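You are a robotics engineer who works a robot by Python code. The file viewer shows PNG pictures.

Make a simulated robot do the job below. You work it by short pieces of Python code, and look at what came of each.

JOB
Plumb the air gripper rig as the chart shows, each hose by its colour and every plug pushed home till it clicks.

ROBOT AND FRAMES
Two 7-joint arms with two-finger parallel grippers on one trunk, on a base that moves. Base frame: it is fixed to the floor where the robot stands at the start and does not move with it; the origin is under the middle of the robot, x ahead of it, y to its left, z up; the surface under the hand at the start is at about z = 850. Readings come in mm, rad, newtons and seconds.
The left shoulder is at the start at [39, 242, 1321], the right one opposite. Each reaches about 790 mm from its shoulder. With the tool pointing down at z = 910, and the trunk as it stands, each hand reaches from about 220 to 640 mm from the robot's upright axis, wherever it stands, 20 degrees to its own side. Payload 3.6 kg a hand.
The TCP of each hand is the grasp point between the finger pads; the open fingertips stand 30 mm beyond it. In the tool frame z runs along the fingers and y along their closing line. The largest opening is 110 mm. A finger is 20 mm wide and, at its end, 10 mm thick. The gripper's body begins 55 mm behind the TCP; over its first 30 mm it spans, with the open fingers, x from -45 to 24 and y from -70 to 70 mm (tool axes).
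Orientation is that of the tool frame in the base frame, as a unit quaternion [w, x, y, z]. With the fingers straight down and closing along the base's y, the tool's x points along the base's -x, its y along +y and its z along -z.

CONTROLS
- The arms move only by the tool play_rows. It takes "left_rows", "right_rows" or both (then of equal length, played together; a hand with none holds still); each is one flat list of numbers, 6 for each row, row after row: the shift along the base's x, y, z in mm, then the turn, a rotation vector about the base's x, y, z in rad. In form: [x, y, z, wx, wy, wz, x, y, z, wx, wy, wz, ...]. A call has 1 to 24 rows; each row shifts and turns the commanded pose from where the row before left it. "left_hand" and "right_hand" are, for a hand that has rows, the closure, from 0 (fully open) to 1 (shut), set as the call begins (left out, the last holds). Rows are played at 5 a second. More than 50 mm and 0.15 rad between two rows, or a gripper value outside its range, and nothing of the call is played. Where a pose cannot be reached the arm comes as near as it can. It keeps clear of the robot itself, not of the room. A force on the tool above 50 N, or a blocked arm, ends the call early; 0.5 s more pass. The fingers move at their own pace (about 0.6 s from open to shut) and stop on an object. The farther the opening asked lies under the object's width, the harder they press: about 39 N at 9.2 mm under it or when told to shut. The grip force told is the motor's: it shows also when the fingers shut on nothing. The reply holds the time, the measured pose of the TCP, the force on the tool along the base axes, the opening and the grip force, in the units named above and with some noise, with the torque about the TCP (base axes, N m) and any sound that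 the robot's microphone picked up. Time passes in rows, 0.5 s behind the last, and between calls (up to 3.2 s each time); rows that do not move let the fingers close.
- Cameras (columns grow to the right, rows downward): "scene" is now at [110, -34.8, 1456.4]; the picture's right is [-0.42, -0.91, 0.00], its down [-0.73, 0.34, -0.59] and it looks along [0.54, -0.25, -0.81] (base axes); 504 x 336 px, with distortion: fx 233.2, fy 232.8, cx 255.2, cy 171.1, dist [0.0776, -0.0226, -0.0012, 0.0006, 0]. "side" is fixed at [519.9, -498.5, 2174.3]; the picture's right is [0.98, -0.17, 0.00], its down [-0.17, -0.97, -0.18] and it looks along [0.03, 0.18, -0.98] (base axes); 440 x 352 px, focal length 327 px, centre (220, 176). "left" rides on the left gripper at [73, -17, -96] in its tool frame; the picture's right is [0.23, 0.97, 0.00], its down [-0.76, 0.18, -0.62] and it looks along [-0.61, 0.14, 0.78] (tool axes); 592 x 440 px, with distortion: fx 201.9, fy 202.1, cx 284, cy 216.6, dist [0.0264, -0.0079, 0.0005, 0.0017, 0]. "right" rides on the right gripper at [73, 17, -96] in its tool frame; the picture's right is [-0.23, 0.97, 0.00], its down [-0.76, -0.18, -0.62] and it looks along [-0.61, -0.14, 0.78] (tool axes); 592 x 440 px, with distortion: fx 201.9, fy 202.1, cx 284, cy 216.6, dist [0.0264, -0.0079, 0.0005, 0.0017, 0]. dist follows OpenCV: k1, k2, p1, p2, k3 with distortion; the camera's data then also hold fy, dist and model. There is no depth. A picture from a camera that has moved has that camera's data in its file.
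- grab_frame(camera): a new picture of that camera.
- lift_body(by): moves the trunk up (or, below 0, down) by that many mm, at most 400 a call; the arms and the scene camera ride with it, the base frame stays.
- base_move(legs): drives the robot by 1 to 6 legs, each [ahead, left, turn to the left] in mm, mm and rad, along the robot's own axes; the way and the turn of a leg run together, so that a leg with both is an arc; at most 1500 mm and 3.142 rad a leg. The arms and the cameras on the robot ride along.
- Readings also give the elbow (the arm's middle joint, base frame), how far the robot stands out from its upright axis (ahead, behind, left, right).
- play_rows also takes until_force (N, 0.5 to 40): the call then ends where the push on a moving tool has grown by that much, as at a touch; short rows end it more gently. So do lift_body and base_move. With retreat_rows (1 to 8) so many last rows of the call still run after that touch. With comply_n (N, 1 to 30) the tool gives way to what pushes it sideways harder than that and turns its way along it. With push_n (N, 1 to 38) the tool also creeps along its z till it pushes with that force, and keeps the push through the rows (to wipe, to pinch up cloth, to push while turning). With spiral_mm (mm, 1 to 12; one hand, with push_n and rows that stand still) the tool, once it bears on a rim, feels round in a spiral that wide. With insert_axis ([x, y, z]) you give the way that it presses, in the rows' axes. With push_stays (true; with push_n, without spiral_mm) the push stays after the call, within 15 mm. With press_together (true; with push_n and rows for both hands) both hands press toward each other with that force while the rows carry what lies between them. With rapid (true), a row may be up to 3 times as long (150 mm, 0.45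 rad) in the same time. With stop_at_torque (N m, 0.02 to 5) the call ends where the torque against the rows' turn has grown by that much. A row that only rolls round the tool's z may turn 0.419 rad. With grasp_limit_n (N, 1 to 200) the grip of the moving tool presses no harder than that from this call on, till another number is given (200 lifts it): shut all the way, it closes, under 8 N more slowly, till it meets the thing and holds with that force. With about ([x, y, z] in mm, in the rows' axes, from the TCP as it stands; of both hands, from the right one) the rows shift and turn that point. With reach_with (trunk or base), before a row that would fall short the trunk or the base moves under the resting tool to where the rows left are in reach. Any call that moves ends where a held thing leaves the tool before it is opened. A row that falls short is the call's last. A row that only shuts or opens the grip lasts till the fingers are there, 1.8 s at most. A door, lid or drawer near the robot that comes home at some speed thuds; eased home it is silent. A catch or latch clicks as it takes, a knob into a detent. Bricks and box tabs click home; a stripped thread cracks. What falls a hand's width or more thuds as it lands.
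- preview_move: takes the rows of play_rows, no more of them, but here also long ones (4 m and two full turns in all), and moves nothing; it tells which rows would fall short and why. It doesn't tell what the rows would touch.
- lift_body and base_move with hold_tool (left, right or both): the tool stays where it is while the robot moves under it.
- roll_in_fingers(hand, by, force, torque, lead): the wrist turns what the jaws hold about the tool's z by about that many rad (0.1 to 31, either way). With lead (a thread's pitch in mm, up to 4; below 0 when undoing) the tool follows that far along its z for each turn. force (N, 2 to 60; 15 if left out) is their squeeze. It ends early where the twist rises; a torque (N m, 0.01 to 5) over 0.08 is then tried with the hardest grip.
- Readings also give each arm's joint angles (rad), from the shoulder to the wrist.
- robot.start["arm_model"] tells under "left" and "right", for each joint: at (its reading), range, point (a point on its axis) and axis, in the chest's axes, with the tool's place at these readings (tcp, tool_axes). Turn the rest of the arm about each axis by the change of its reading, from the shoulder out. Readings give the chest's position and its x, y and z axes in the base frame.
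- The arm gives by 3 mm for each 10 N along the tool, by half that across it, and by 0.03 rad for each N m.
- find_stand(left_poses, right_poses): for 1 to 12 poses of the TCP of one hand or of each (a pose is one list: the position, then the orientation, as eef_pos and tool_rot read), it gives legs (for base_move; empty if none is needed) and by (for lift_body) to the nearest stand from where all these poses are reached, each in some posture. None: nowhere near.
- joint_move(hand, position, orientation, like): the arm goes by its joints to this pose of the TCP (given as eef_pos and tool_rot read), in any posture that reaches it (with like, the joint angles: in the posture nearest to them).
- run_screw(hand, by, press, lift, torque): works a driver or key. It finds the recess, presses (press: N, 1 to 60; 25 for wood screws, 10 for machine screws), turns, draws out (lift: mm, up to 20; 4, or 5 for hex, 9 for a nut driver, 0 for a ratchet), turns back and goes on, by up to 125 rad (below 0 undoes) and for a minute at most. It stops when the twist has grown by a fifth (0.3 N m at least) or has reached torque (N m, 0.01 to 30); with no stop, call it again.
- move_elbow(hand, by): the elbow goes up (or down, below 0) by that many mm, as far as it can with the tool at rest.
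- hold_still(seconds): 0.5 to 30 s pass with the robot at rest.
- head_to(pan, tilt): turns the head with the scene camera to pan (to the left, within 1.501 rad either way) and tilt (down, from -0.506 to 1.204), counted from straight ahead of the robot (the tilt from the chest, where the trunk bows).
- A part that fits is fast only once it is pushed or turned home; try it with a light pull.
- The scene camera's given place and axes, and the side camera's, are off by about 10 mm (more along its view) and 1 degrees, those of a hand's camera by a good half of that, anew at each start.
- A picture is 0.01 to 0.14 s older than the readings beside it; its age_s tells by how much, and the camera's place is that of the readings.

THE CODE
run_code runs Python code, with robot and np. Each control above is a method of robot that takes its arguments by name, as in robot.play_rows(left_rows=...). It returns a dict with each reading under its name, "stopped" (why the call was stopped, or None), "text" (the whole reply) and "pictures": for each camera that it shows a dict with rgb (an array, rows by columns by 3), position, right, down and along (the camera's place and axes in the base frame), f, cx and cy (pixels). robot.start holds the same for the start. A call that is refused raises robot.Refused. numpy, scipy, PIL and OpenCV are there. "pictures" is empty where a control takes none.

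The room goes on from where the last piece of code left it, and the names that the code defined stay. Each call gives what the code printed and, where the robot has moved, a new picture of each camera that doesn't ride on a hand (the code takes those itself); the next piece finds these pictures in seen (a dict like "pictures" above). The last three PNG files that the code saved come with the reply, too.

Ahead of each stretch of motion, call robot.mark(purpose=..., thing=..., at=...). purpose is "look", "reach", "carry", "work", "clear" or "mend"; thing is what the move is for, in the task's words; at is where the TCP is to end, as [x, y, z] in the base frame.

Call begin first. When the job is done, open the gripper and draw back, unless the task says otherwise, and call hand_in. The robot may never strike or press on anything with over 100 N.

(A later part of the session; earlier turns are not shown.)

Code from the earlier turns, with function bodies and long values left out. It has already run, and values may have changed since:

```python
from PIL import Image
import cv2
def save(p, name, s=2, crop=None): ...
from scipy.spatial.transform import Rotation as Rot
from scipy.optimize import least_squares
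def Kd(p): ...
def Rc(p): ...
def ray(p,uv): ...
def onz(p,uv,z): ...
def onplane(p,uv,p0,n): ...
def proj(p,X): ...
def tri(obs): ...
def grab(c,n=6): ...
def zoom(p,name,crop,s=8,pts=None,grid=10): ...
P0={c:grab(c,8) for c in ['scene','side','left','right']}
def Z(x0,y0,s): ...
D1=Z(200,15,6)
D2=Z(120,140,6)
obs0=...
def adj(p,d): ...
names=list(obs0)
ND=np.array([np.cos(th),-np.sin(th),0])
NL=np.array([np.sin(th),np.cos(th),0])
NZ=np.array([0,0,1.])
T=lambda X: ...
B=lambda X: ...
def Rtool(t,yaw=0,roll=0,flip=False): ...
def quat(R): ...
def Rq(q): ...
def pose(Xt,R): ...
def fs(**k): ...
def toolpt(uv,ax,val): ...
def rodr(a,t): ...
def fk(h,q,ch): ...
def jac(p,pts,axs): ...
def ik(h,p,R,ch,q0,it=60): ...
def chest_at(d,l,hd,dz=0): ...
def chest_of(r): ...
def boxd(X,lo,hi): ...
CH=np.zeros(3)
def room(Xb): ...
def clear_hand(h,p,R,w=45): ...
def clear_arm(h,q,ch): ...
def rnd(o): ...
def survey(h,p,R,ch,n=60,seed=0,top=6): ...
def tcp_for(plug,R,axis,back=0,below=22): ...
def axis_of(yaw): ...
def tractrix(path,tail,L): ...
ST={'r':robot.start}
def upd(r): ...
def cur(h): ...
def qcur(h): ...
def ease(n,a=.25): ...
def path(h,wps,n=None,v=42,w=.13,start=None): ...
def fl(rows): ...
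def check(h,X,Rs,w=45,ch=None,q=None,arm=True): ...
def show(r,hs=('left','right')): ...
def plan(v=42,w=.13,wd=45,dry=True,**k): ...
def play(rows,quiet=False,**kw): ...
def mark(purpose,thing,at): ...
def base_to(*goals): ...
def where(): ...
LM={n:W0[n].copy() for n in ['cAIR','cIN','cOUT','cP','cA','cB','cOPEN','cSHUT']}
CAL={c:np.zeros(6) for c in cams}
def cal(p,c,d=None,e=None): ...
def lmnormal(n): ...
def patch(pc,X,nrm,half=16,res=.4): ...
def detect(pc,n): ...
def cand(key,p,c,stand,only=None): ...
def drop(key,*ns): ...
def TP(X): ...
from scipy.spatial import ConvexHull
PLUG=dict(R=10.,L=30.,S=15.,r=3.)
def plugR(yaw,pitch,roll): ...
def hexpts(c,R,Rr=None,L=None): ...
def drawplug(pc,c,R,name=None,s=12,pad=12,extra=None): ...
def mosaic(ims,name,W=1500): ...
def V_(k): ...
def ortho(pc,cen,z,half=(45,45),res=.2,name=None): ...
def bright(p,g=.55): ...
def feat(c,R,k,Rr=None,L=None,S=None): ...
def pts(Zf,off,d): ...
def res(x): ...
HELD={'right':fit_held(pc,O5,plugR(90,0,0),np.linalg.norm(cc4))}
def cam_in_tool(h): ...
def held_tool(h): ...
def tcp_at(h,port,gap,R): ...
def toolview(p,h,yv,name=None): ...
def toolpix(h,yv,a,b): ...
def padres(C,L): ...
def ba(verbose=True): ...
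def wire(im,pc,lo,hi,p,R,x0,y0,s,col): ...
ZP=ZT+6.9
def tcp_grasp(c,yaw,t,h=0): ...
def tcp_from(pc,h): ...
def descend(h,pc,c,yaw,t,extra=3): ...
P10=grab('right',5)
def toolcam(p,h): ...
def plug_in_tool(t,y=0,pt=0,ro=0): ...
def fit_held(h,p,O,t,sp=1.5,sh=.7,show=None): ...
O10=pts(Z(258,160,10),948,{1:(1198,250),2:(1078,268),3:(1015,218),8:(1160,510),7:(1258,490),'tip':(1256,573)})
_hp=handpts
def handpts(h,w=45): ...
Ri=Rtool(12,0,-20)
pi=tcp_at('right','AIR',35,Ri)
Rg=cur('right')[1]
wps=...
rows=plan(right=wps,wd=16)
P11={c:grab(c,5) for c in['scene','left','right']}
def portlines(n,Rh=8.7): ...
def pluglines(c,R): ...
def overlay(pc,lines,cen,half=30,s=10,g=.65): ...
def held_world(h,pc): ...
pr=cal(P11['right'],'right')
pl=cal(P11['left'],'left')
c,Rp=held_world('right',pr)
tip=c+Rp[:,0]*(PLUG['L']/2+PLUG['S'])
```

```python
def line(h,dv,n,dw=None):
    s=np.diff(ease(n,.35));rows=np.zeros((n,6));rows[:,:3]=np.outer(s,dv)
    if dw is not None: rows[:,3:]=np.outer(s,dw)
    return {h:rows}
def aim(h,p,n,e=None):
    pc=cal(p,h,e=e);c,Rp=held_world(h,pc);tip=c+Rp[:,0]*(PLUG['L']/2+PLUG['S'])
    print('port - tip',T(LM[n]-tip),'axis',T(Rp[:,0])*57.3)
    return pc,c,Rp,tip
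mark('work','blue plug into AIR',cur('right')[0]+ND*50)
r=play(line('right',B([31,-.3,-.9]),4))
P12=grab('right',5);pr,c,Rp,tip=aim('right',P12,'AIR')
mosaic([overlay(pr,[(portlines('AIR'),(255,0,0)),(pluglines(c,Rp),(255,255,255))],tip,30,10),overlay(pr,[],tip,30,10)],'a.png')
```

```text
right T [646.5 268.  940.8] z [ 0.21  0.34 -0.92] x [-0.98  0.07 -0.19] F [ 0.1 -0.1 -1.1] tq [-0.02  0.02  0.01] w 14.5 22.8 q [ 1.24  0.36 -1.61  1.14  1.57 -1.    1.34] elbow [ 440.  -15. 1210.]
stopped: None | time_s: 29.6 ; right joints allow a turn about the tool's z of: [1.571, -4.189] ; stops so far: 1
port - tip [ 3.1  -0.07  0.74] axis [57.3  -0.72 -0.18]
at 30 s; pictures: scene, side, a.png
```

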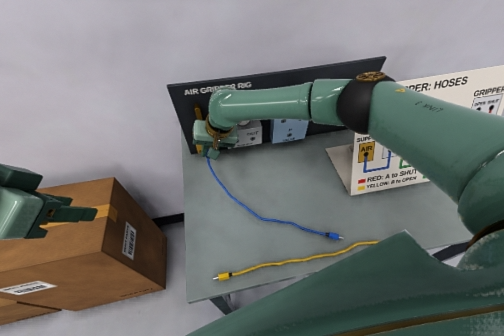

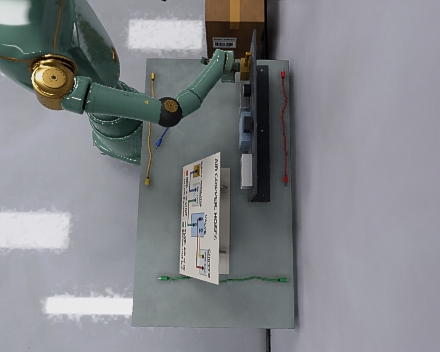

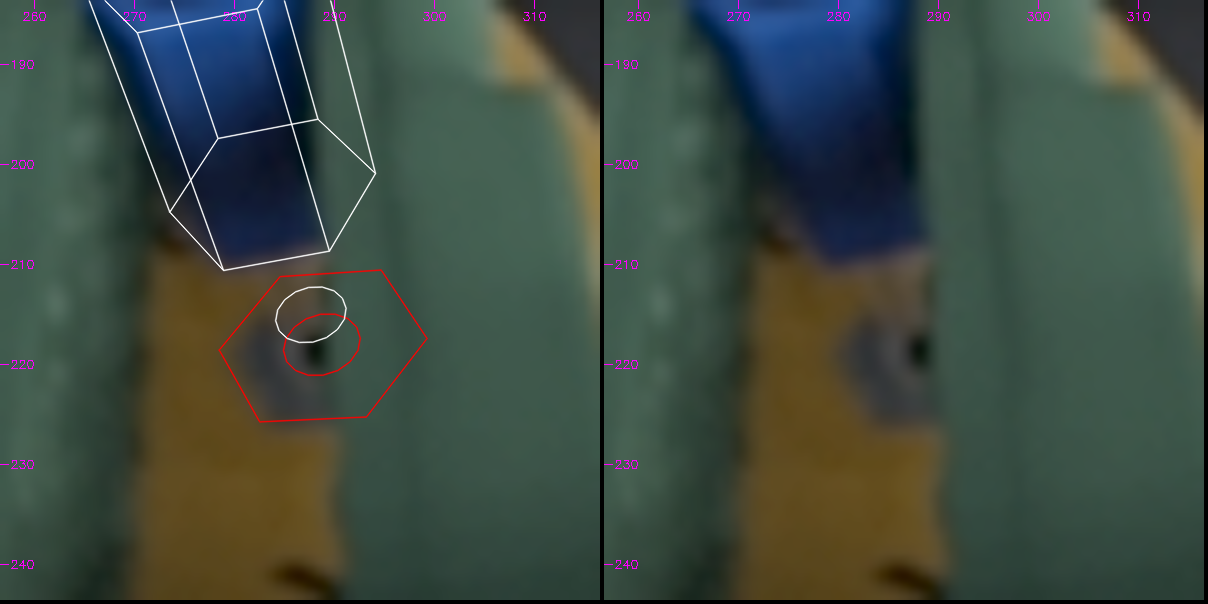

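```python
rows=np.zeros((11,6));rows[0,:3]=B([1,.8,.8]);rows[1:,:3]=ND*2
pA=cur('right')[0]
r=play({'right':rows},until_force=6)
print('went',T(cur('right')[0]-pA))
P13=grab('right',5);pr,c,Rp,tip=aim('right',P13,'AIR')
mosaic([overlay(pr,[(portlines('AIR'),(255,0,0)),(pluglines(c,Rp),(255,255,255))],tip,35,9),overlay(pr,[],tip,35,9)],'a.png')
```

```text
right T [658.6 269.2 942.9] z [ 0.21  0.34 -0.92] x [-0.98  0.07 -0.2 ] F [-1.4 -0.5  1. ] tq [-0.05 -0.01  0.  ] w 14.5 22.2 q [ 1.24  0.33 -1.59  1.06  1.61 -1.01  1.28] elbow [ 442.   -3. 1209.]
stopped: stopped in row 9 (right hand): the force on the tool changed by as much as was asked; the commanded pose now lies on the row's line, as far along as the tool got | time_s: 32.2 ; right joints allow a turn about the tool's z of: [1.745, -4.189] ; stops so far: 1 ; stopped in row 9 (right hand): the force on the tool changed by as much as was asked; the commanded pose now lies on the row's line, as far along as the tool got
went [12.1   1.22  2.1 ]
port - tip [-7.74 -1.84 -0.45] axis [57.3  -0.65 -0.14]
at 32 s; pictures: scene, side, a.png
```

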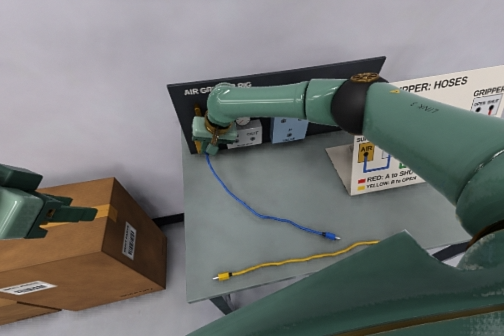

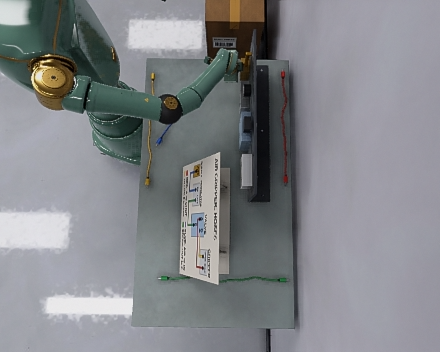

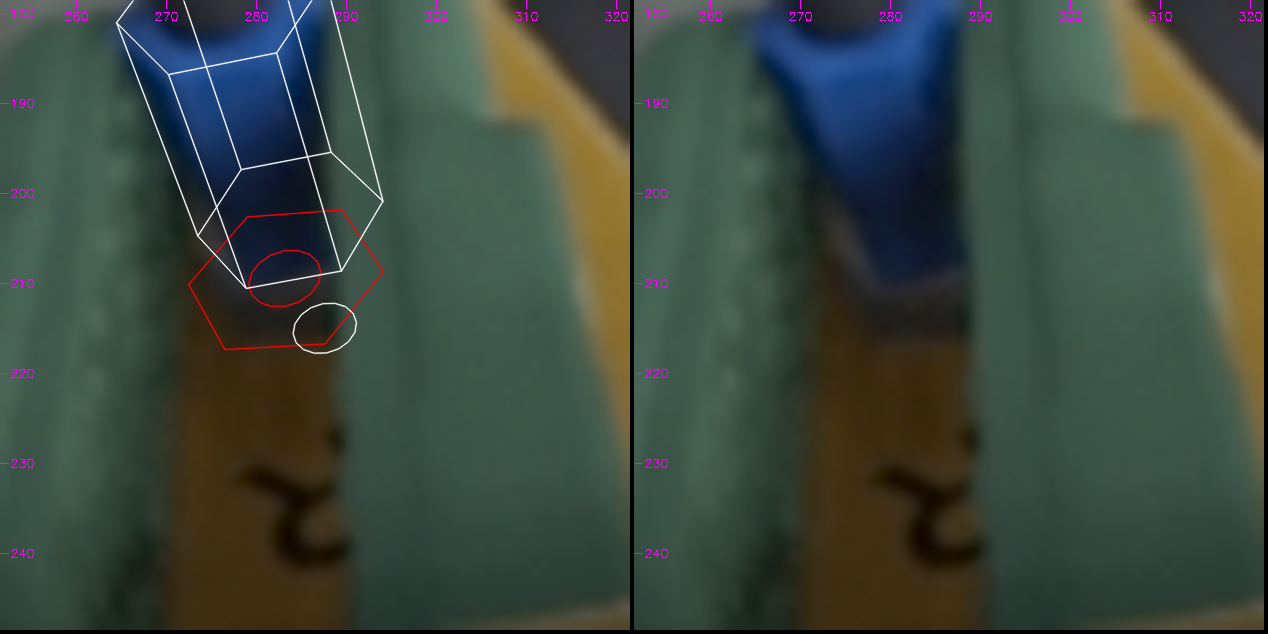

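```python
rows=np.zeros((9,6));rows[:,:3]=ND*1.6
r=play({'right':rows},until_force=24)
print('went',T(cur('right')[0]-pA))
P14=grab('right',5);pr,c,Rp,tip=aim('right',P14,'AIR')
mosaic([overlay(pr,[(portlines('AIR'),(255,0,0)),(pluglines(c,Rp),(255,255,255))],c,35,9),overlay(pr,[],c,35,9)],'a.png')
```

```text
right T [665.2 269.1 943.7] z [ 0.19  0.34 -0.92] x [-0.98  0.06 -0.18] F [-19.9  -3.4   1.7] tq [-0.05  0.42  0.1 ] w 14.5 22.6 q [ 1.24  0.29 -1.56  0.97  1.66 -1.04  1.2 ] elbow [ 441.    4. 1208.]
stopped: None | time_s: 34.2 ; right joints allow a turn about the tool's z of: [1.745, -4.189] ; heard: snap ; stops so far: 1
went [18.65  1.12  2.9 ]
port - tip [-13.67  -1.84  -0.24] axis [57.29 -0.24 -0.94]
at 34 s; pictures: scene, side, a.png
```

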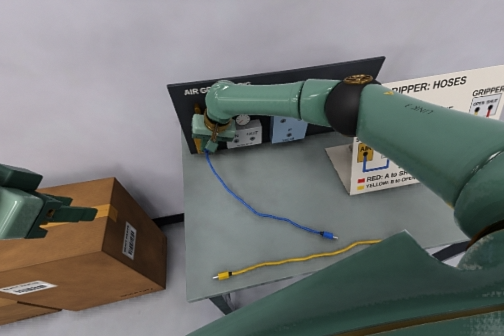

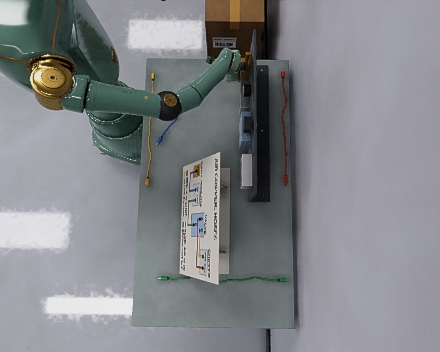

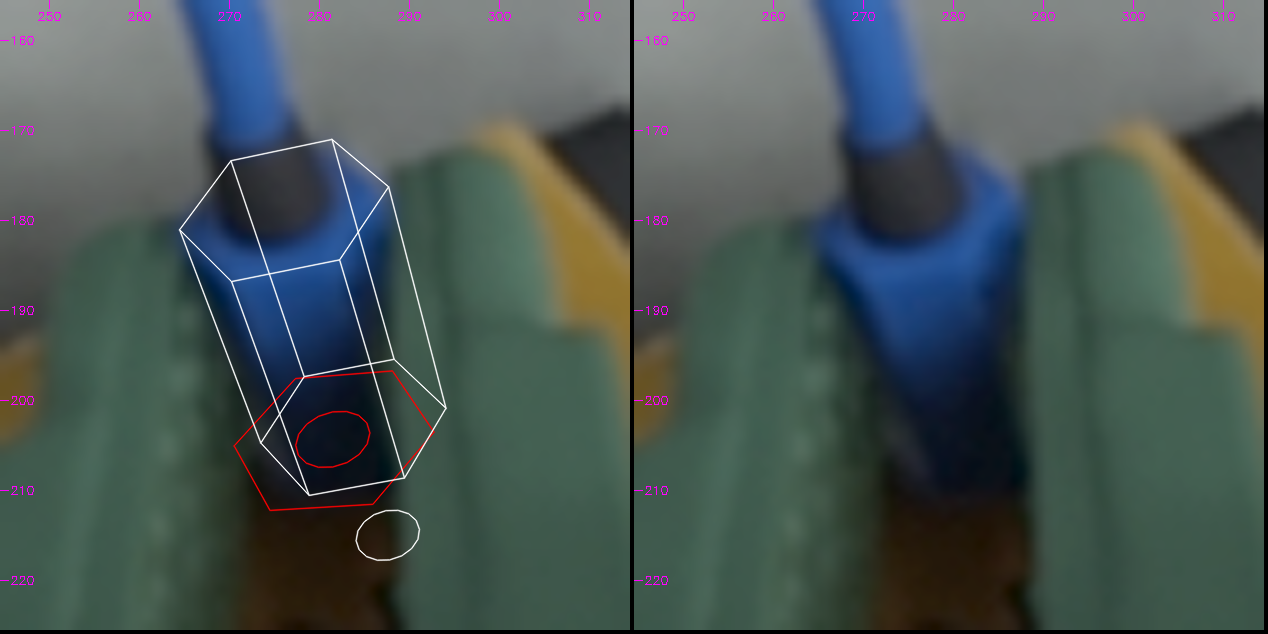

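```python
pH=cur('right')[0]
rows=np.zeros((7,6));rows[:4,:3]=-ND*np.array([[3],[3],[2.3],[1.5]])
r=play({'right':rows});print('moved',T(cur('right')[0]-pH));print([l for l in r['text'].split('\n') if 'mean' in l])
P15=grab('right',5);pr,c,Rp,tip=aim('right',P15,'AIR')
```

```text
right T [664.6 269.2 943.3] z [ 0.21  0.34 -0.92] x [-0.98  0.07 -0.2 ] F [ 2.4 -0.7  1.2] tq [ 0.05 -0.05  0.03] w 14.5 23.1 q [ 1.24  0.32 -1.58  1.02  1.62 -1.02  1.24] elbow [ 439.    1. 1207.]
stopped: None | time_s: 35.7 ; right joints allow a turn about the tool's z of: [1.745, -4.189] ; stops so far: 1
moved [-0.53  0.1  -0.4 ]
['left_mean force: [-0.45, 0.1, 0.04]', 'right_mean force: [1.17, -0.82, 0.54]']
port - tip [-15.    -0.92  -0.05] axis [57.3  -0.66  0.02]
at 36 s; pictures: scene, side
```

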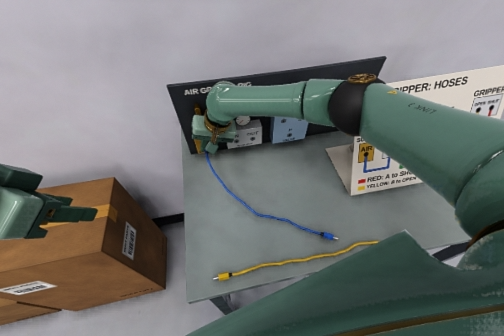

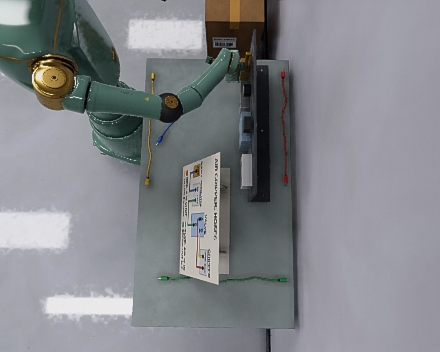

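```python
rows=np.zeros((4,6));rows[0,:3]=-ND*1.5
r=play({'right':rows});print('moved',T(cur('right')[0]-pH));print([l for l in r['text'].split('\n') if 'mean' in l])
P15=grab('right',5);pr,c,Rp,tip=aim('right',P15,'AIR')
S15=grab('scene',5);D15=grab('side',5)
mosaic([ortho(cal(S15,'scene'),(360,-40),ZP,(70,90),.3),ortho(cal(D15,'side'),(360,-40),ZP,(70,90),.3)],'a.png')
```

```text
right T [665.  270.1 942.3] z [ 0.21  0.34 -0.92] x [-0.98  0.07 -0.2 ] F [5.2 1.  1.1] tq [ 0.01 -0.1   0.05] w 14.5 22.7 q [ 1.24  0.32 -1.58  1.03  1.61 -1.01  1.25] elbow [ 442.   -1. 1209.]
stopped: None | time_s: 36.6 ; right joints allow a turn about the tool's z of: [1.745, -4.189] ; stops so far: 1
moved [-0.2   0.98 -1.4 ]
['left_mean force: [0.17, 0.11, 0.0]', 'right_mean force: [5.02, -0.29, 0.79]']
port - tip [-14.85  -1.85  -1.01] axis [57.3  -0.59  0.09]
at 37 s; pictures: scene, side, a.png
```

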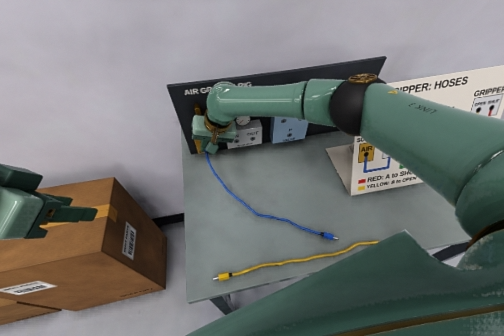

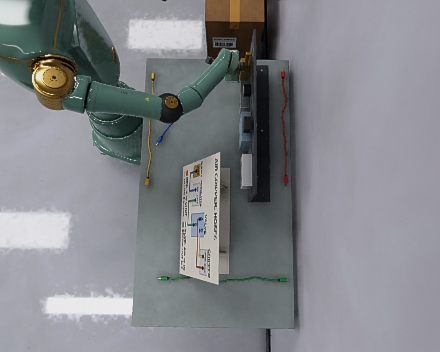

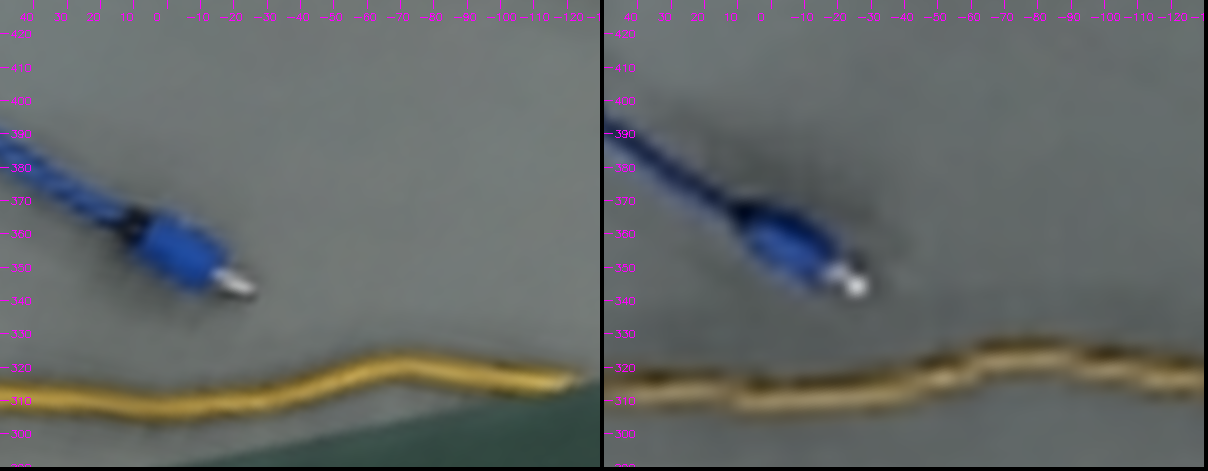

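```python
for n in('cAIR','cIN','cOUT','cP','cA','cOPEN','cSHUT'): pass
Wn={}
for n in names:
    ob=[(V_('0'+c),uv) for c,uv in obs0[n].items() if c!='side']
    if n in LM: Wn[n]=LM[n]
    elif len(ob)>=2: Wn[n]=tri(ob)[0]
def f(x): 
    pc=cal(P0['side'],'side',x);return np.r_[np.concatenate([(proj(pc,Wn[n])-obs0[n]['side'])/.4 for n in Wn if 'side' in obs0[n]]),x/([7]*3+[.012]*3)]
so=least_squares(f,CAL['side'],loss='soft_l1',x_scale=[1,1,1,.001,.001,.001]);CAL['side']=so.x;print(so.x,np.abs(so.fun).max())
sd=cal(P0['side'],'side')
for n in names:
    if n not in LM: Wn[n]=tri([(sd if c=='side' else V_('0'+c),uv) for c,uv in obs0[n].items()])[0];print(n,T(Wn[n]))
for n,uv in [('redL',D1(498,356)),('redR',D1(514,985)),('gF',D2(979,839))]: print(n,T(onz(sd,uv,ZP+2)))
pl2=V_('2left')
for n,uv in[('backleg foot',(311,65)),('wall base',(385,63)),('wall base',(268,108)),('wall base far',(389,52))]: print(n,T(onz(pl2,uv,0)))
print('front leg',T(onz(V_('0scene'),(186,312),0)),T(onz(V_('0scene'),(180,314),0)),T(onz(V_('0scene'),(188,304),0)))
def circ(c,r,z): b=np.linspace(0,2*np.pi,60);return np.c_[c[0]+r*np.cos(b),c[1]+r*np.sin(b),np.full(60,z)]
cb=ST['r']['robot x, y, heading'][:2]
L_=[([circ(cb,r,z) for z in(700,850,950)],col) for r,col in((80,(255,0,0)),(120,(255,255,0)))]
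mosaic([overlay(V_('2right'),L_,[cb[0],cb[1],750],120,3),overlay(cal(D15,'side'),L_,[cb[0],cb[1],750],70,5)],'a.png')
```

```text
[-0.54 -3.09 12.36 -0.01  0.    0.01] 4.758915961474202
chBL [ 455.22 -114.58  854.28]
chBR [ 454.27 -534.37  854.97]
chTL [ 605.58 -115.05 1112.36]
chTR [ 607.17 -537.06 1110.02]
chBaseL [ 646.45 -115.77  849.83]
tFR [ 278.9  -728.85  847.31]
tFL [279.09 364.74 847.27]
yR [ 312.81 -177.4   859.68]
yL [313.62 278.92 858.91]
bL [ 357.34 -213.16  856.76]
bR [ 356.79 -670.61  856.42]
gN [ 396.9  -552.55  855.36]
panTR [ 725.1  -251.63 1106.4 ]
panTL [ 722.37  336.74 1106.91]
grTL [ 715.79 -107.92 1058.96]
redL [870.17 296.03 857.5 ]
redR [ 872.22 -159.92  857.5 ]
gF [ 854.52 -552.44  857.5 ]
backleg foot [843.45 333.13   0.  ]
wall base [960.33 675.02   0.  ]
wall base [980.93  16.62   0.  ]
wall base far [917.86 690.9    0.  ]
front leg [321.09 322.16   0.  ] [319.34 352.85   0.  ] [355.17 310.74   0.  ]
at 37 s; pictures: a.png
```

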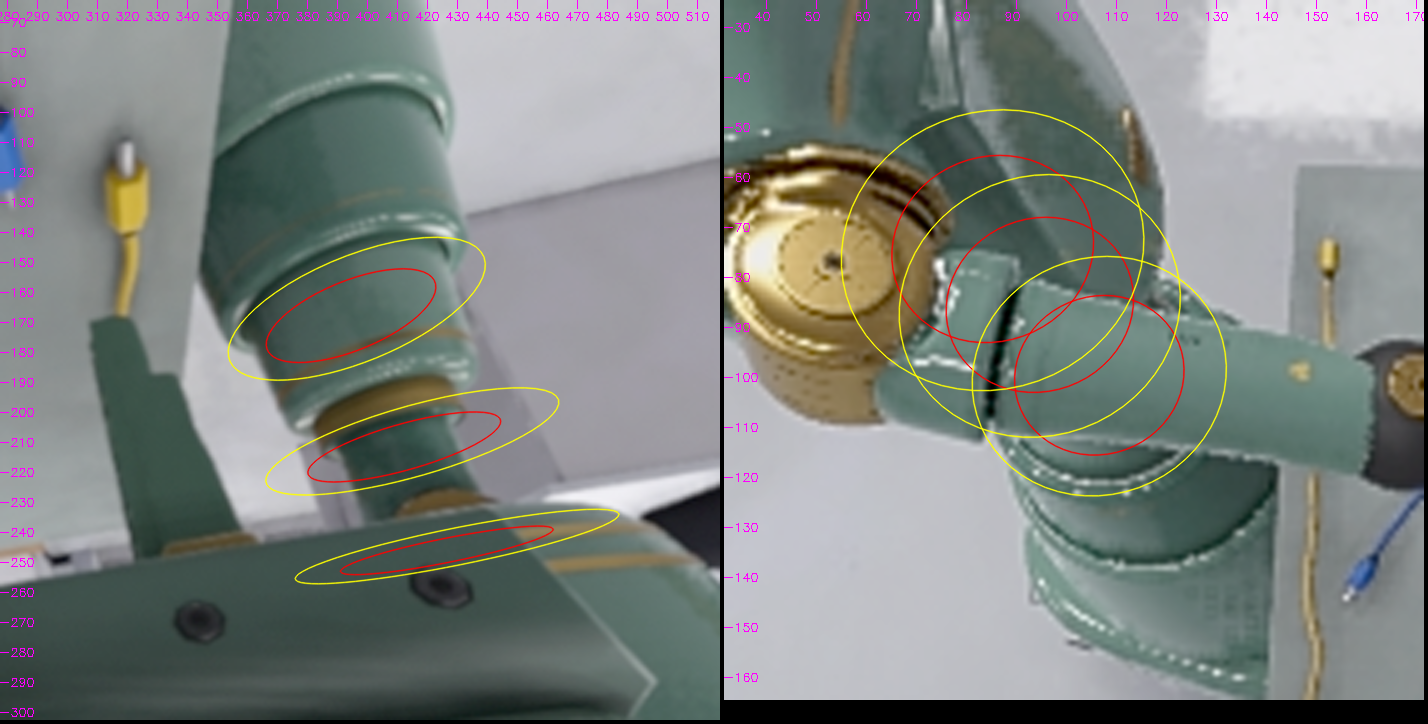

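```python
ps=cal(S15,'scene');p,R=cur('left');im=zoom(bright(S15,.7),None,(0,150,105,250),9)
wire(im,ps,[-45,-15,-87],[-15,15,-59],p,R,0,150,9,(255,0,0));wire(im,ps,[-10,-31,0],[10,-21,30],p,R,0,150,9,(255,255,0))
p,R=cur('right');im2=zoom(bright(S15,.7),None,(180,85,245,165),9)
mosaic([im,im2],'a.png',1600)
def room(Xb):
    X=T(Xb);o={}
    o['table']=boxd(X,[279,-731,820],[900,365,849]);o['wall']=950-X[:,0]
    o['panel']=np.minimum(boxd(X,[716,-252,849],[726,338,1108]),boxd(X,[716,-252,849],[808,338,856]))
    o['blocks']=np.min([boxd(X,[683,248,890],[718,305,960]),boxd(X,[683,102,890],[718,209,960]),boxd(X,[682.4,-49,880],[718,62,1012]),boxd(X,[682,-221,985],[718,-106,1059]),boxd(X,[690,-190,930],[718,-137,990]),boxd(X,[692,132,960],[718,179,1005]),boxd(X,[690,-21,1012],[718,34,1050]),boxd(X,[694,268,960],[718,284,1025])],0)
    Y=X-CH-[455,0,854];Y=np.c_[Y[:,0]*.505+Y[:,2]*.863,Y[:,1],-Y[:,0]*.863+Y[:,2]*.505]
    o['chart']=np.minimum(boxd(Y,[0,-537,-5],[299,-115,0]),boxd(X-CH,[455,-537,849],[647,-115,853]))
    return o
def tcp_home(n,t,R,gap=-14.6):
    a=np.radians(t);fw=10*np.cos(a)+30*np.sin(a)+1.5-PLUG['L']/2;dep=10*np.sin(a)+30*np.cos(a)-6.9
    ct=Rtool(t,0).T@B([fw,0,-dep]);return LM[n]-ND*(gap+PLUG['S']+PLUG['L']/2)-R@ct
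ch=chest_at(115,-25,0)
for nm,h,p,R in[('bR','left',tcp_grasp((355,-6),-121,12),Rtool(12,-121)),('IN','left',tcp_home('IN',12,Rtool(12,0,20)),Rtool(12,0,20)),
   ('gN','right',tcp_grasp((397,-552),180,21),Rtool(21,180)),('P','right',tcp_home('P',21,Rtool(21,0)),Rtool(21,0)),('OUT','right',tcp_home('OUT',12,Rtool(12,0,-20)),Rtool(12,0,-20))]:
    print(nm,rnd(clear_hand(h,p,R,30)));survey(h,p,R,ch,top=6)
```

```text
bR {'table': 1}
   [ 0.76  0.42 -1.55  1.94  1.32 -1.64 -0.11] elbow [ 346.  319. 1096.] {'self': 71} 0.57
   [ 1.1   0.37 -1.92  1.94  1.33 -1.3  -0.02] elbow [ 408.  305. 1160.] {'self': 78} 0.57
   [ 0.77  0.42 -1.56  1.94  1.32 -1.63 -0.11] elbow [ 347.  319. 1097.] {'self': 71} 0.57
   [ 0.61  0.41 -1.39  1.94  1.31 -1.78 -0.15] elbow [ 315.  315. 1071.] {'self': 63} 0.57
   [ 0.53  0.39 -1.3   1.94  1.3  -1.85 -0.18] elbow [ 298.  311. 1059.] {'self': 57} 0.57
   [ 0.93  0.41 -1.74  1.94 -2.66  1.47  2.23] elbow [ 379.  315. 1128.] {'self': 78} 0.2
IN {'table': 57, 'panel': 20, 'blocks': 3}
   [ 1.06  0.67 -1.3   1.28  1.69 -1.17  0.88] elbow [ 379.  388. 1187.] {'panel': 41, 'blocks': 65} 1.07
   [ 0.76  0.5  -0.7   1.28  1.46 -1.54  0.88] elbow [ 353.  351. 1120.] {'panel': 41, 'blocks': 65} 0.91
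   [ 0.66  0.37 -0.43  1.28  1.34 -1.72  0.84] elbow [ 344.  317. 1094.] {'panel': 41, 'blocks': 65} 0.77
   [ 0.88  0.6  -0.96  1.28  1.56 -1.37  0.89] elbow [ 364.  373. 1149.] {'panel': 41, 'blocks': 65} 1.0
   [ 0.61  0.18 -0.13  1.28  1.16 -1.9   0.76] elbow [ 340.  269. 1075.] {'panel': 41, 'blocks': 65, 'self': 69} 0.58
   [ 0.6   0.03  0.08  1.28  1.01 -2.    0.67] elbow [ 341.  229. 1070.] {'panel': 41, 'blocks': 65, 'self': 48} 0.43
gN {'table': 1, 'chart': 13}
   [ 0.5   0.09  0.96  1.36  1.58  2.42 -1.96] elbow [ 303. -319. 1051.] {'chart': 37, 'self': 65} 0.44
   [ 0.21  1.05 -0.43  1.35  1.75 -1.98 -2.47] elbow [ 205. -531. 1161.] {'chart': 37} 0.53
   [ 0.16  0.98 -0.29  1.35  1.71 -2.08 -2.46] elbow [ 200. -521. 1144.] {'chart': 37} 0.54
   [ 0.14  0.93 -0.2   1.35  1.68 -2.15 -2.45] elbow [ 198. -512. 1132.] {'chart': 37} 0.55
   [ 0.28  1.11 -0.58  1.35  1.79 -1.88 -2.49] elbow [ 211. -538. 1176.] {'chart': 37} 0.51
   [ 1.28  0.04  2.04  1.35  1.07  1.31 -1.72] elbow [ 441. -304. 1203.] {'chart': 37} 0.44
P {'table': 54, 'panel': 36, 'blocks': 3, 'chart': 73}
   [ 1.46 -0.13 -2.15  0.96  1.63 -1.04  1.62] elbow [ 452. -201. 1256.] {'panel': 74, 'blocks': 65, 'chart': 43, 'self': 41} 0.27
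   [ 1.   -0.08 -1.21  0.97  0.98 -1.55  1.46] elbow [ 409. -214. 1148.] {'panel': 74, 'blocks': 65, 'chart': 35, 'self': 32} 0.32
   [ 1.49 -0.16 -2.22  0.96 -1.99  1.   -2.06] elbow [ 453. -195. 1263.] {'panel': 73, 'blocks': 65, 'chart': 45, 'self': 39} 0.25
   [ 1.17 -0.05 -1.55  0.96 -2.72  1.4  -2.38] elbow [ 432. -222. 1185.] {'panel': 73, 'blocks': 65, 'chart': 33, 'self': 43} 0.15
   [ 1.16 -0.05 -1.54  0.97 -2.73  1.41 -2.39] elbow [ 431. -222. 1183.] {'panel': 74, 'blocks': 65, 'chart': 33, 'self': 43} 0.13
   [ 1.16 -0.05 -1.54  0.96 -2.73  1.41 -2.39] elbow [ 431. -222. 1183.] {'panel': 73, 'blocks': 65, 'chart': 33, 'self': 43} 0.13
OUT {'table': 57, 'panel': 20, 'blocks': 3}
at 37 s; pictures: a.png
```

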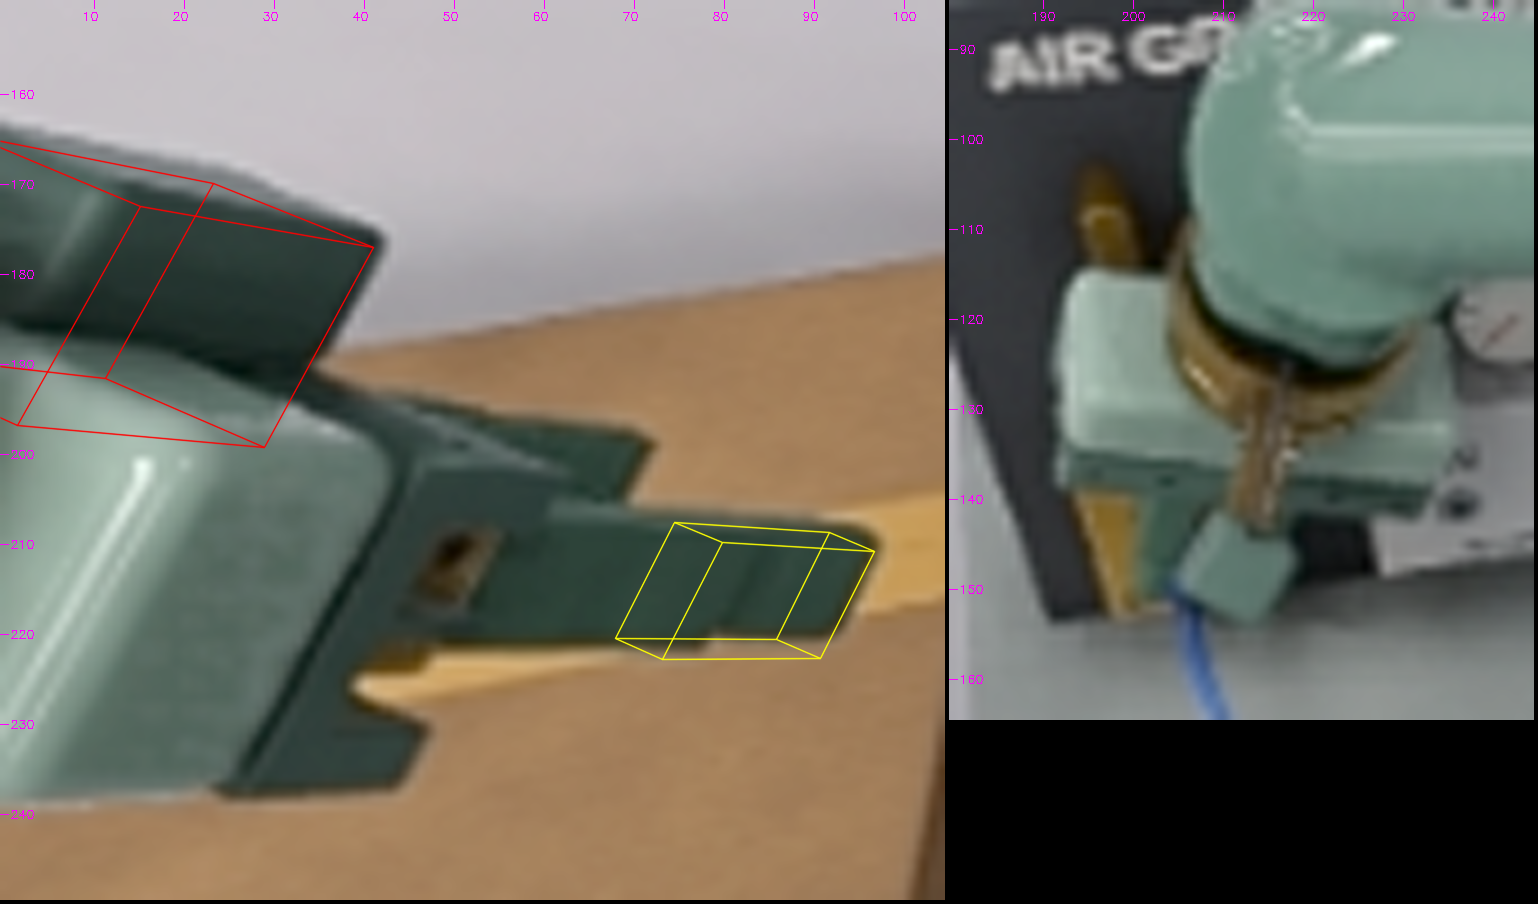

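```python
def release(h,wps,closure=.66,wd=37,push=1.5,**kw):
    """ease the pull, open, rise off the plug, then go on through wps"""
    p,R=cur(h);up=-R[:,2];up=up-ND*(up@ND);up/=np.linalg.norm(up)
    w=[(p+up*22-ND*4,R),(p+up*55-ND*40,R)]+wps
    rows=plan(**{h:w},wd=wd,**kw)[h]
    pre=np.zeros((2,6));pre[0,:3]=ND*push
    return {h:np.vstack([pre,rows])}
rr=B([425,-197,1130])
rows=release('right',[(B([540,100,1080]),Rtool(12,30,-8)),(rr,Rtool(12,95))],v=45,w=.14)
print(len(rows['right']))
```

```text
right rows 19 hand {'table': 56, 'panel': 21, 'blocks': 3} arm {'panel': 42} ikfail 0 q [ 1.58  1.88 -1.56  2.01  2.33 -1.79 -0.78]
every row is in reach
21
at 37 s; pictures: scene, side
```

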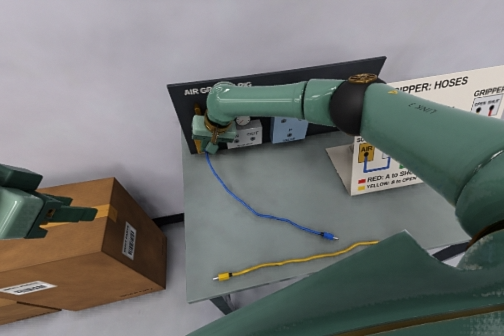

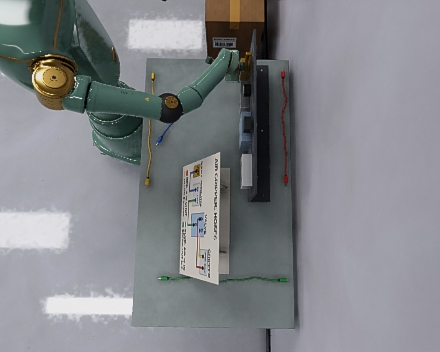

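```python
mark('clear','blue hose',rr)
r=play(rows,right_hand=0.66)
P16={c:grab(c,4) for c in['scene','left']}
if not r['stopped']:
    legs=base_to((60,60,11.6),(115,-25,0));print(legs)
    mark('reach','blue hose, other plug',B([491,148,1130]))
    r=upd(robot.base_move(legs=legs));show(r);where()
P17={c:grab(c,5) for c in['scene','left','right']}
save(P17['left'],'a.png',2)
Image.fromarray(np.vstack([cand('17'+c,P17[c],c,2) for c in['scene','left','right']])).save('c.png')
zoom(bright(P16['scene'],.7),'b.png',(170,100,370,290),5)
```

```text
right T [ 424.  -195.8 1130.5] z [-0.01  0.2  -0.98] x [ 0.09 -0.97 -0.21] F [-0.4  0.8  0.2] tq [0.04 0.03 0.01] w 37.7 0.1 q [ 1.57  1.88 -1.55  2.02  2.33 -1.79 -0.78] elbow [ 145. -304. 1323.]
stopped: None | time_s: 41.2 ; right joints allow a turn about the tool's z of: [4.712, -2.967] ; stops so far: 1
[[-41.01590140939629, -170.651800479872, 5.337060704849444e-05], [46.207530602755945, -90.27706075536156, -0.20245819323134223]]
left T [ 490.9  148.7 1129.1] z [ 0.29 -0.3  -0.91] x [-0.63  0.66 -0.42] F [ 0.  -0.2 -0.2] tq [ 0.01  0.   -0.03] w 41.9 0.0 q [ 1.61  1.05 -1.64  2.36  1.67 -1.35  0.93] elbow [ 335.  476. 1318.]
right T [ 377.6 -521.1 1129.4] z [ 0.03  0.2  -0.98] x [-0.12 -0.97 -0.21] F [-0.3  0.1  0.2] tq [ 0.   -0.01  0.04] w 37.7 0.1 q [ 1.57  1.88 -1.55  2.02  2.33 -1.79 -0.78] elbow [  85. -569. 1329.]
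stopped: None | time_s: 44.5 ; stops so far: 1
base [114.64 -22.54] 0.19508196636268788 chest [ 132.8   -22.03 1323.6 ] [0.0522, -0.0102, 0.9986] out [417.0, 324.0, 561.0, 618.0]
at 44 s; pictures: scene, side, a.png, c.png, b.png
```

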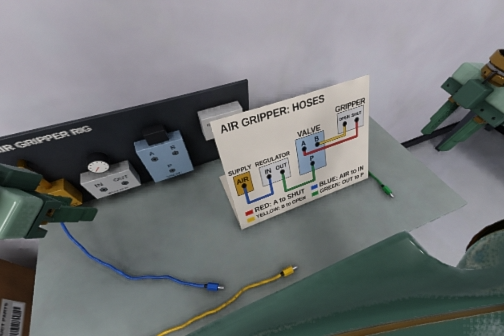

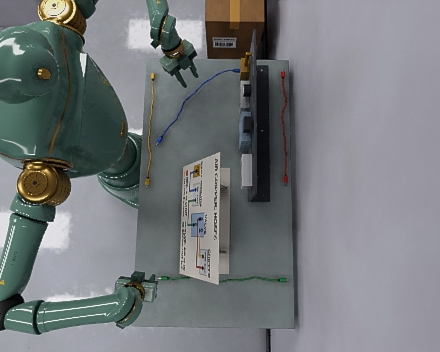

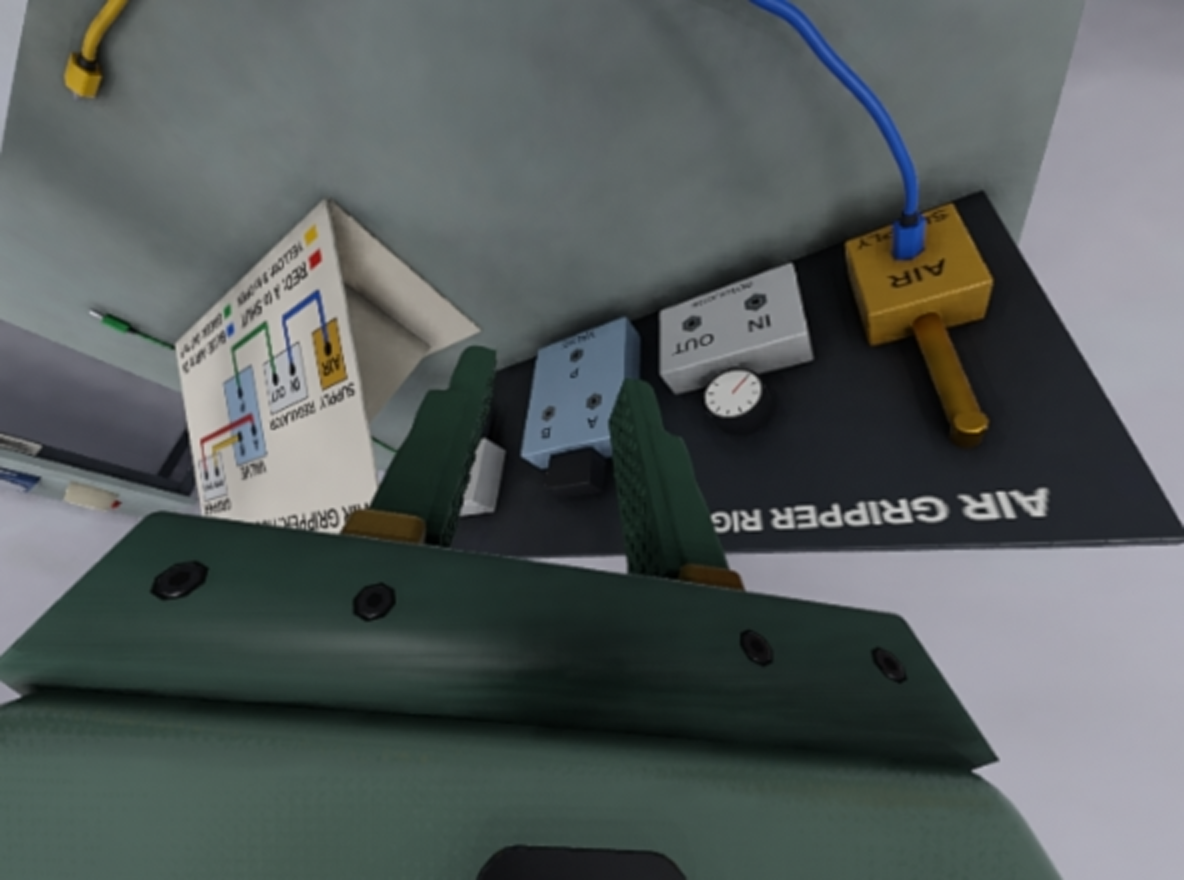

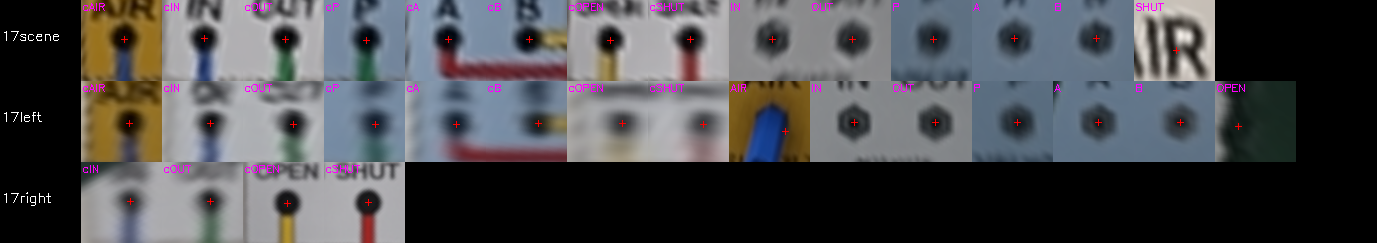

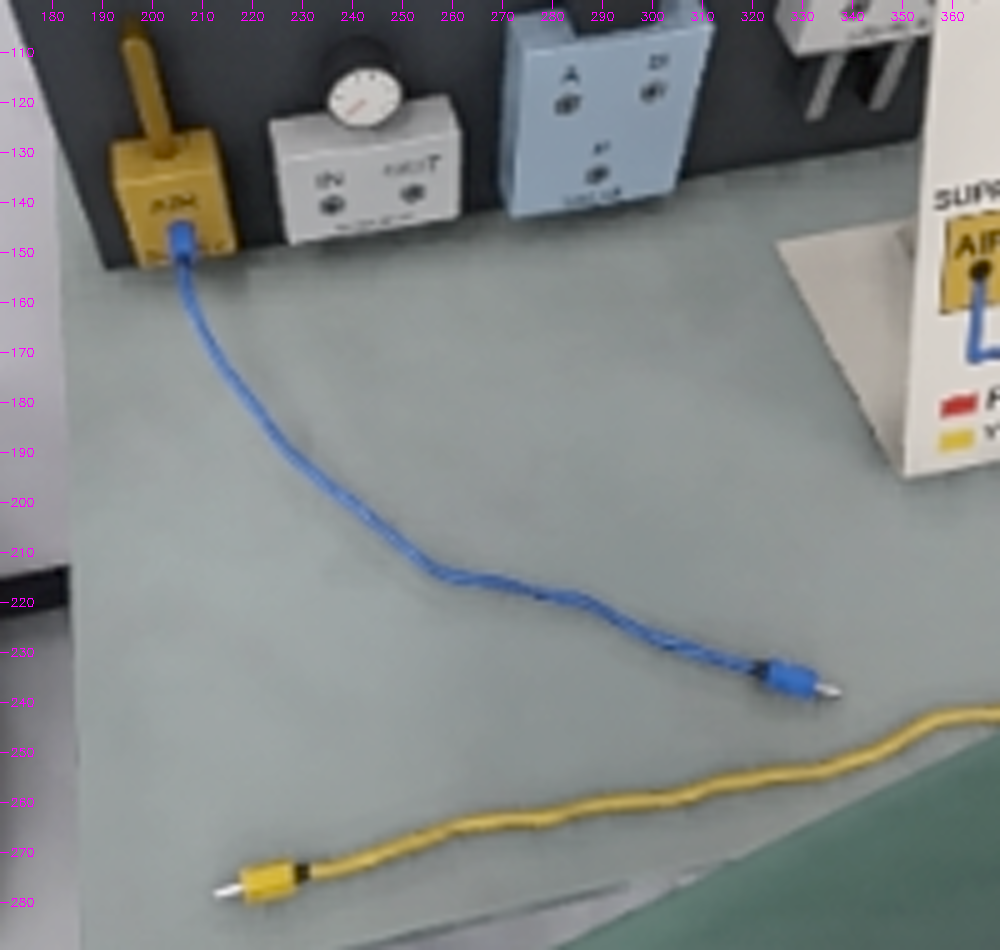

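```python
drop('17scene','SHUT');drop('17left','AIR','OPEN','cOPEN','cSHUT','cB','cP','cA')
ba(3)
mosaic([ortho(V_('17scene'),(355,-6),ZP,(45,55),.2)],'a.png')
Rg=Rtool(12,-121);pg=tcp_grasp((355,-6),-121,12)
rows=plan(left=[(pg+[0,0,110]-axis_of(-121)*45,Rtool(14,-108)),(pg+[0,0,22],Rg)],wd=40)
```

```text
scene [ 0.59  4.71 -3.45] [-0.26 -0.84 -0.71] sd [1.24 2.77 1.08]
left [ 3.59 -3.72  5.87] [ 0.26  0.25 -0.19] sd [0.48 0.54 0.71]
right [ 2.13  1.42 -2.69] [0.29 0.22 0.5 ] sd [0.64 0.56 0.83]
AIR [682.97 276.32 918.84] sd [1.04 0.95 0.94]
IN [682.84 181.56 918.75] sd [0.98 0.96 0.97]
OUT [682.72 129.72 918.75] sd [0.91 0.95 0.96]
P [682.43   6.94 908.47] sd [0.75 0.95 0.82]
A [682.48  33.78 973.42] sd [0.72 0.91 0.78]
B [682.24 -20.09 973.34] sd [0.7  0.92 0.77]
OPEN [ 681.97 -137.79 1013.19] sd [0.8  1.18 0.93]
SHUT [ 681.82 -189.43 1013.15] sd [0.88 1.93 0.95]
17scene e [-0.01  0.31 -0.07] [0.03 0.01 0.03] {}
17left e [ 0.66  0.57 -0.13] [ 0.04 -0.02  0.1 ] {}
17right e [-0.21  0.4   0.43] [ 0.07 -0.01  0.1 ] {}
left rows 14 hand {'table': 23} arm {'self': 78} ikfail 0 q [ 1.14  0.37 -1.91  1.99  1.38 -1.34  0.02]
every row is in reach
at 44 s; pictures: scene, side, a.png
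```

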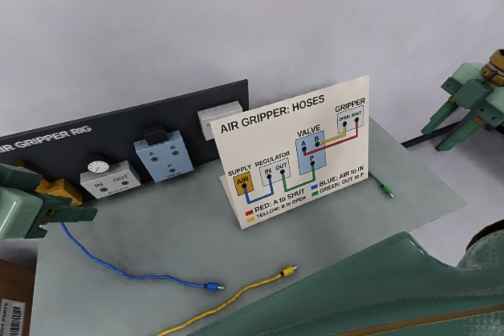

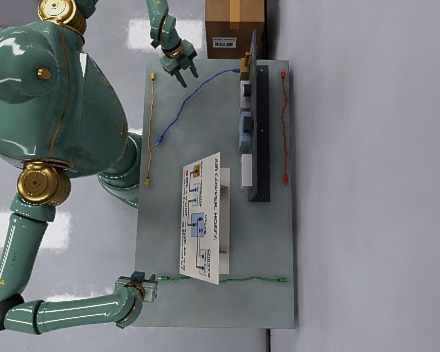

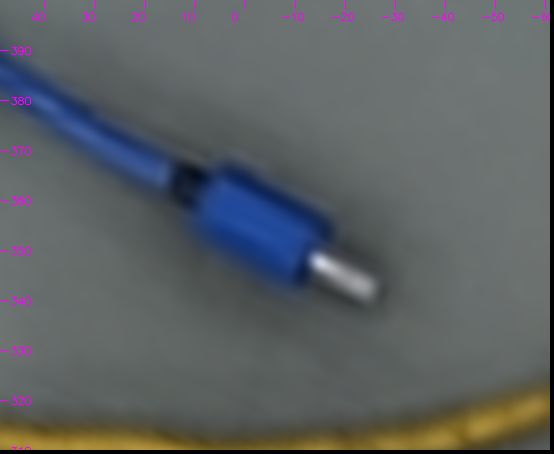

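```python
from scipy.optimize import minimize
def colmask(rgb,col):
    a=rgb.astype(float);R_,G_,B_=a[...,0],a[...,1],a[...,2];s=a.sum(2)+25
    v={'blue':(B_-(R_+G_)/2)/s,'yellow':((R_+G_)/2-B_)/s,'red':(R_-(G_+B_)/2)/s,'green':(G_-(R_+B_)/2)/s}[col]
    return v
def fit_table(pc,c0,yaw0,col,name='a.png'):
    def sil(x):
        U=proj(pc,hexpts(B([x[0],x[1],ZP]),plugR(x[2],0,0)));return U[ConvexHull(U).vertices]
    U=sil([*c0,yaw0]);x0,y0=np.maximum(U.min(0)-14,0).astype(int);x1,y1=(U.max(0)+14).astype(int)
    v=colmask(pc['rgb'][y0:y1,x0:x1],col);hi=np.percentile(v,93);lo=np.median(v);m=np.clip((v-lo)/(hi-lo)*1.25-.1,0,1)
    Yg,Xg=np.mgrid[y0:y1,x0:x1]
    def cov(U):
        d=np.full(Xg.shape,1e9)
        for a,b in zip(U,np.roll(U,-1,0)):
            n=np.array([-(b-a)[1],(b-a)[0]]);n/=np.linalg.norm(n)+1e-9;d=np.minimum(d,(Xg-a[0])*n[0]+(Yg-a[1])*n[1])
        return 1/(1+np.exp(-np.clip(d/.6,-30,30)))
    def f(x):
        c=B([x[0],x[1],ZP]);R=plugR(x[2],0,0);b=np.arange(8)*np.pi/4
        Uc=proj(pc,c+np.array([[-12-k,4.6*np.cos(t),4.6*np.sin(t)] for k in(0,6) for t in b])@R.T)
        return ((cov(sil(x))*(1-cov(Uc[ConvexHull(Uc).vertices]))-m)).ravel()
    so=least_squares(f,[*c0,yaw0],x_scale=[1,1,3]);x=so.x;print('plug',x)
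    mosaic([drawplug(bright(pc),B([x[0],x[1],ZP]),plugR(x[2],0,0),pad=28),ortho(pc,x[:2],ZP,(40,40),.16)],name)
    return x
Rg=Rtool(12,-118);pg=tcp_grasp((354.5,-3.5),-118,12)
rows=plan(left=[(pg+[0,0,110]-axis_of(-118)*45,Rtool(14,-106)),(pg+[0,0,22],Rg)],wd=40,dry=False)
mark('reach','blue hose, other plug',pg)
r=play(rows,left_hand=0.66)
P18=grab('left',5);pc=cal(P18,'left');x=fit_table(pc,(354.5,-3.5),-118,'blue')
```

```text
left T [355.4  -1.  902.4] z [-0.1  -0.18 -0.98] x [ 0.46  0.86 -0.21] F [-0.5  0.5  0.2] tq [-0.01 -0.01  0.  ] w 37.3 0.1 q [ 1.14  0.37 -1.91  2.    1.36 -1.34  0.08] elbow [ 414.  304. 1170.]
stopped: None | time_s: 47.5 ; left joints allow a turn about the tool's z of: [3.491, -2.967] ; stops so far: 1
plug [ 352.13   -3.07 -120.44]
at 48 s; pictures: scene, side, a.png
```

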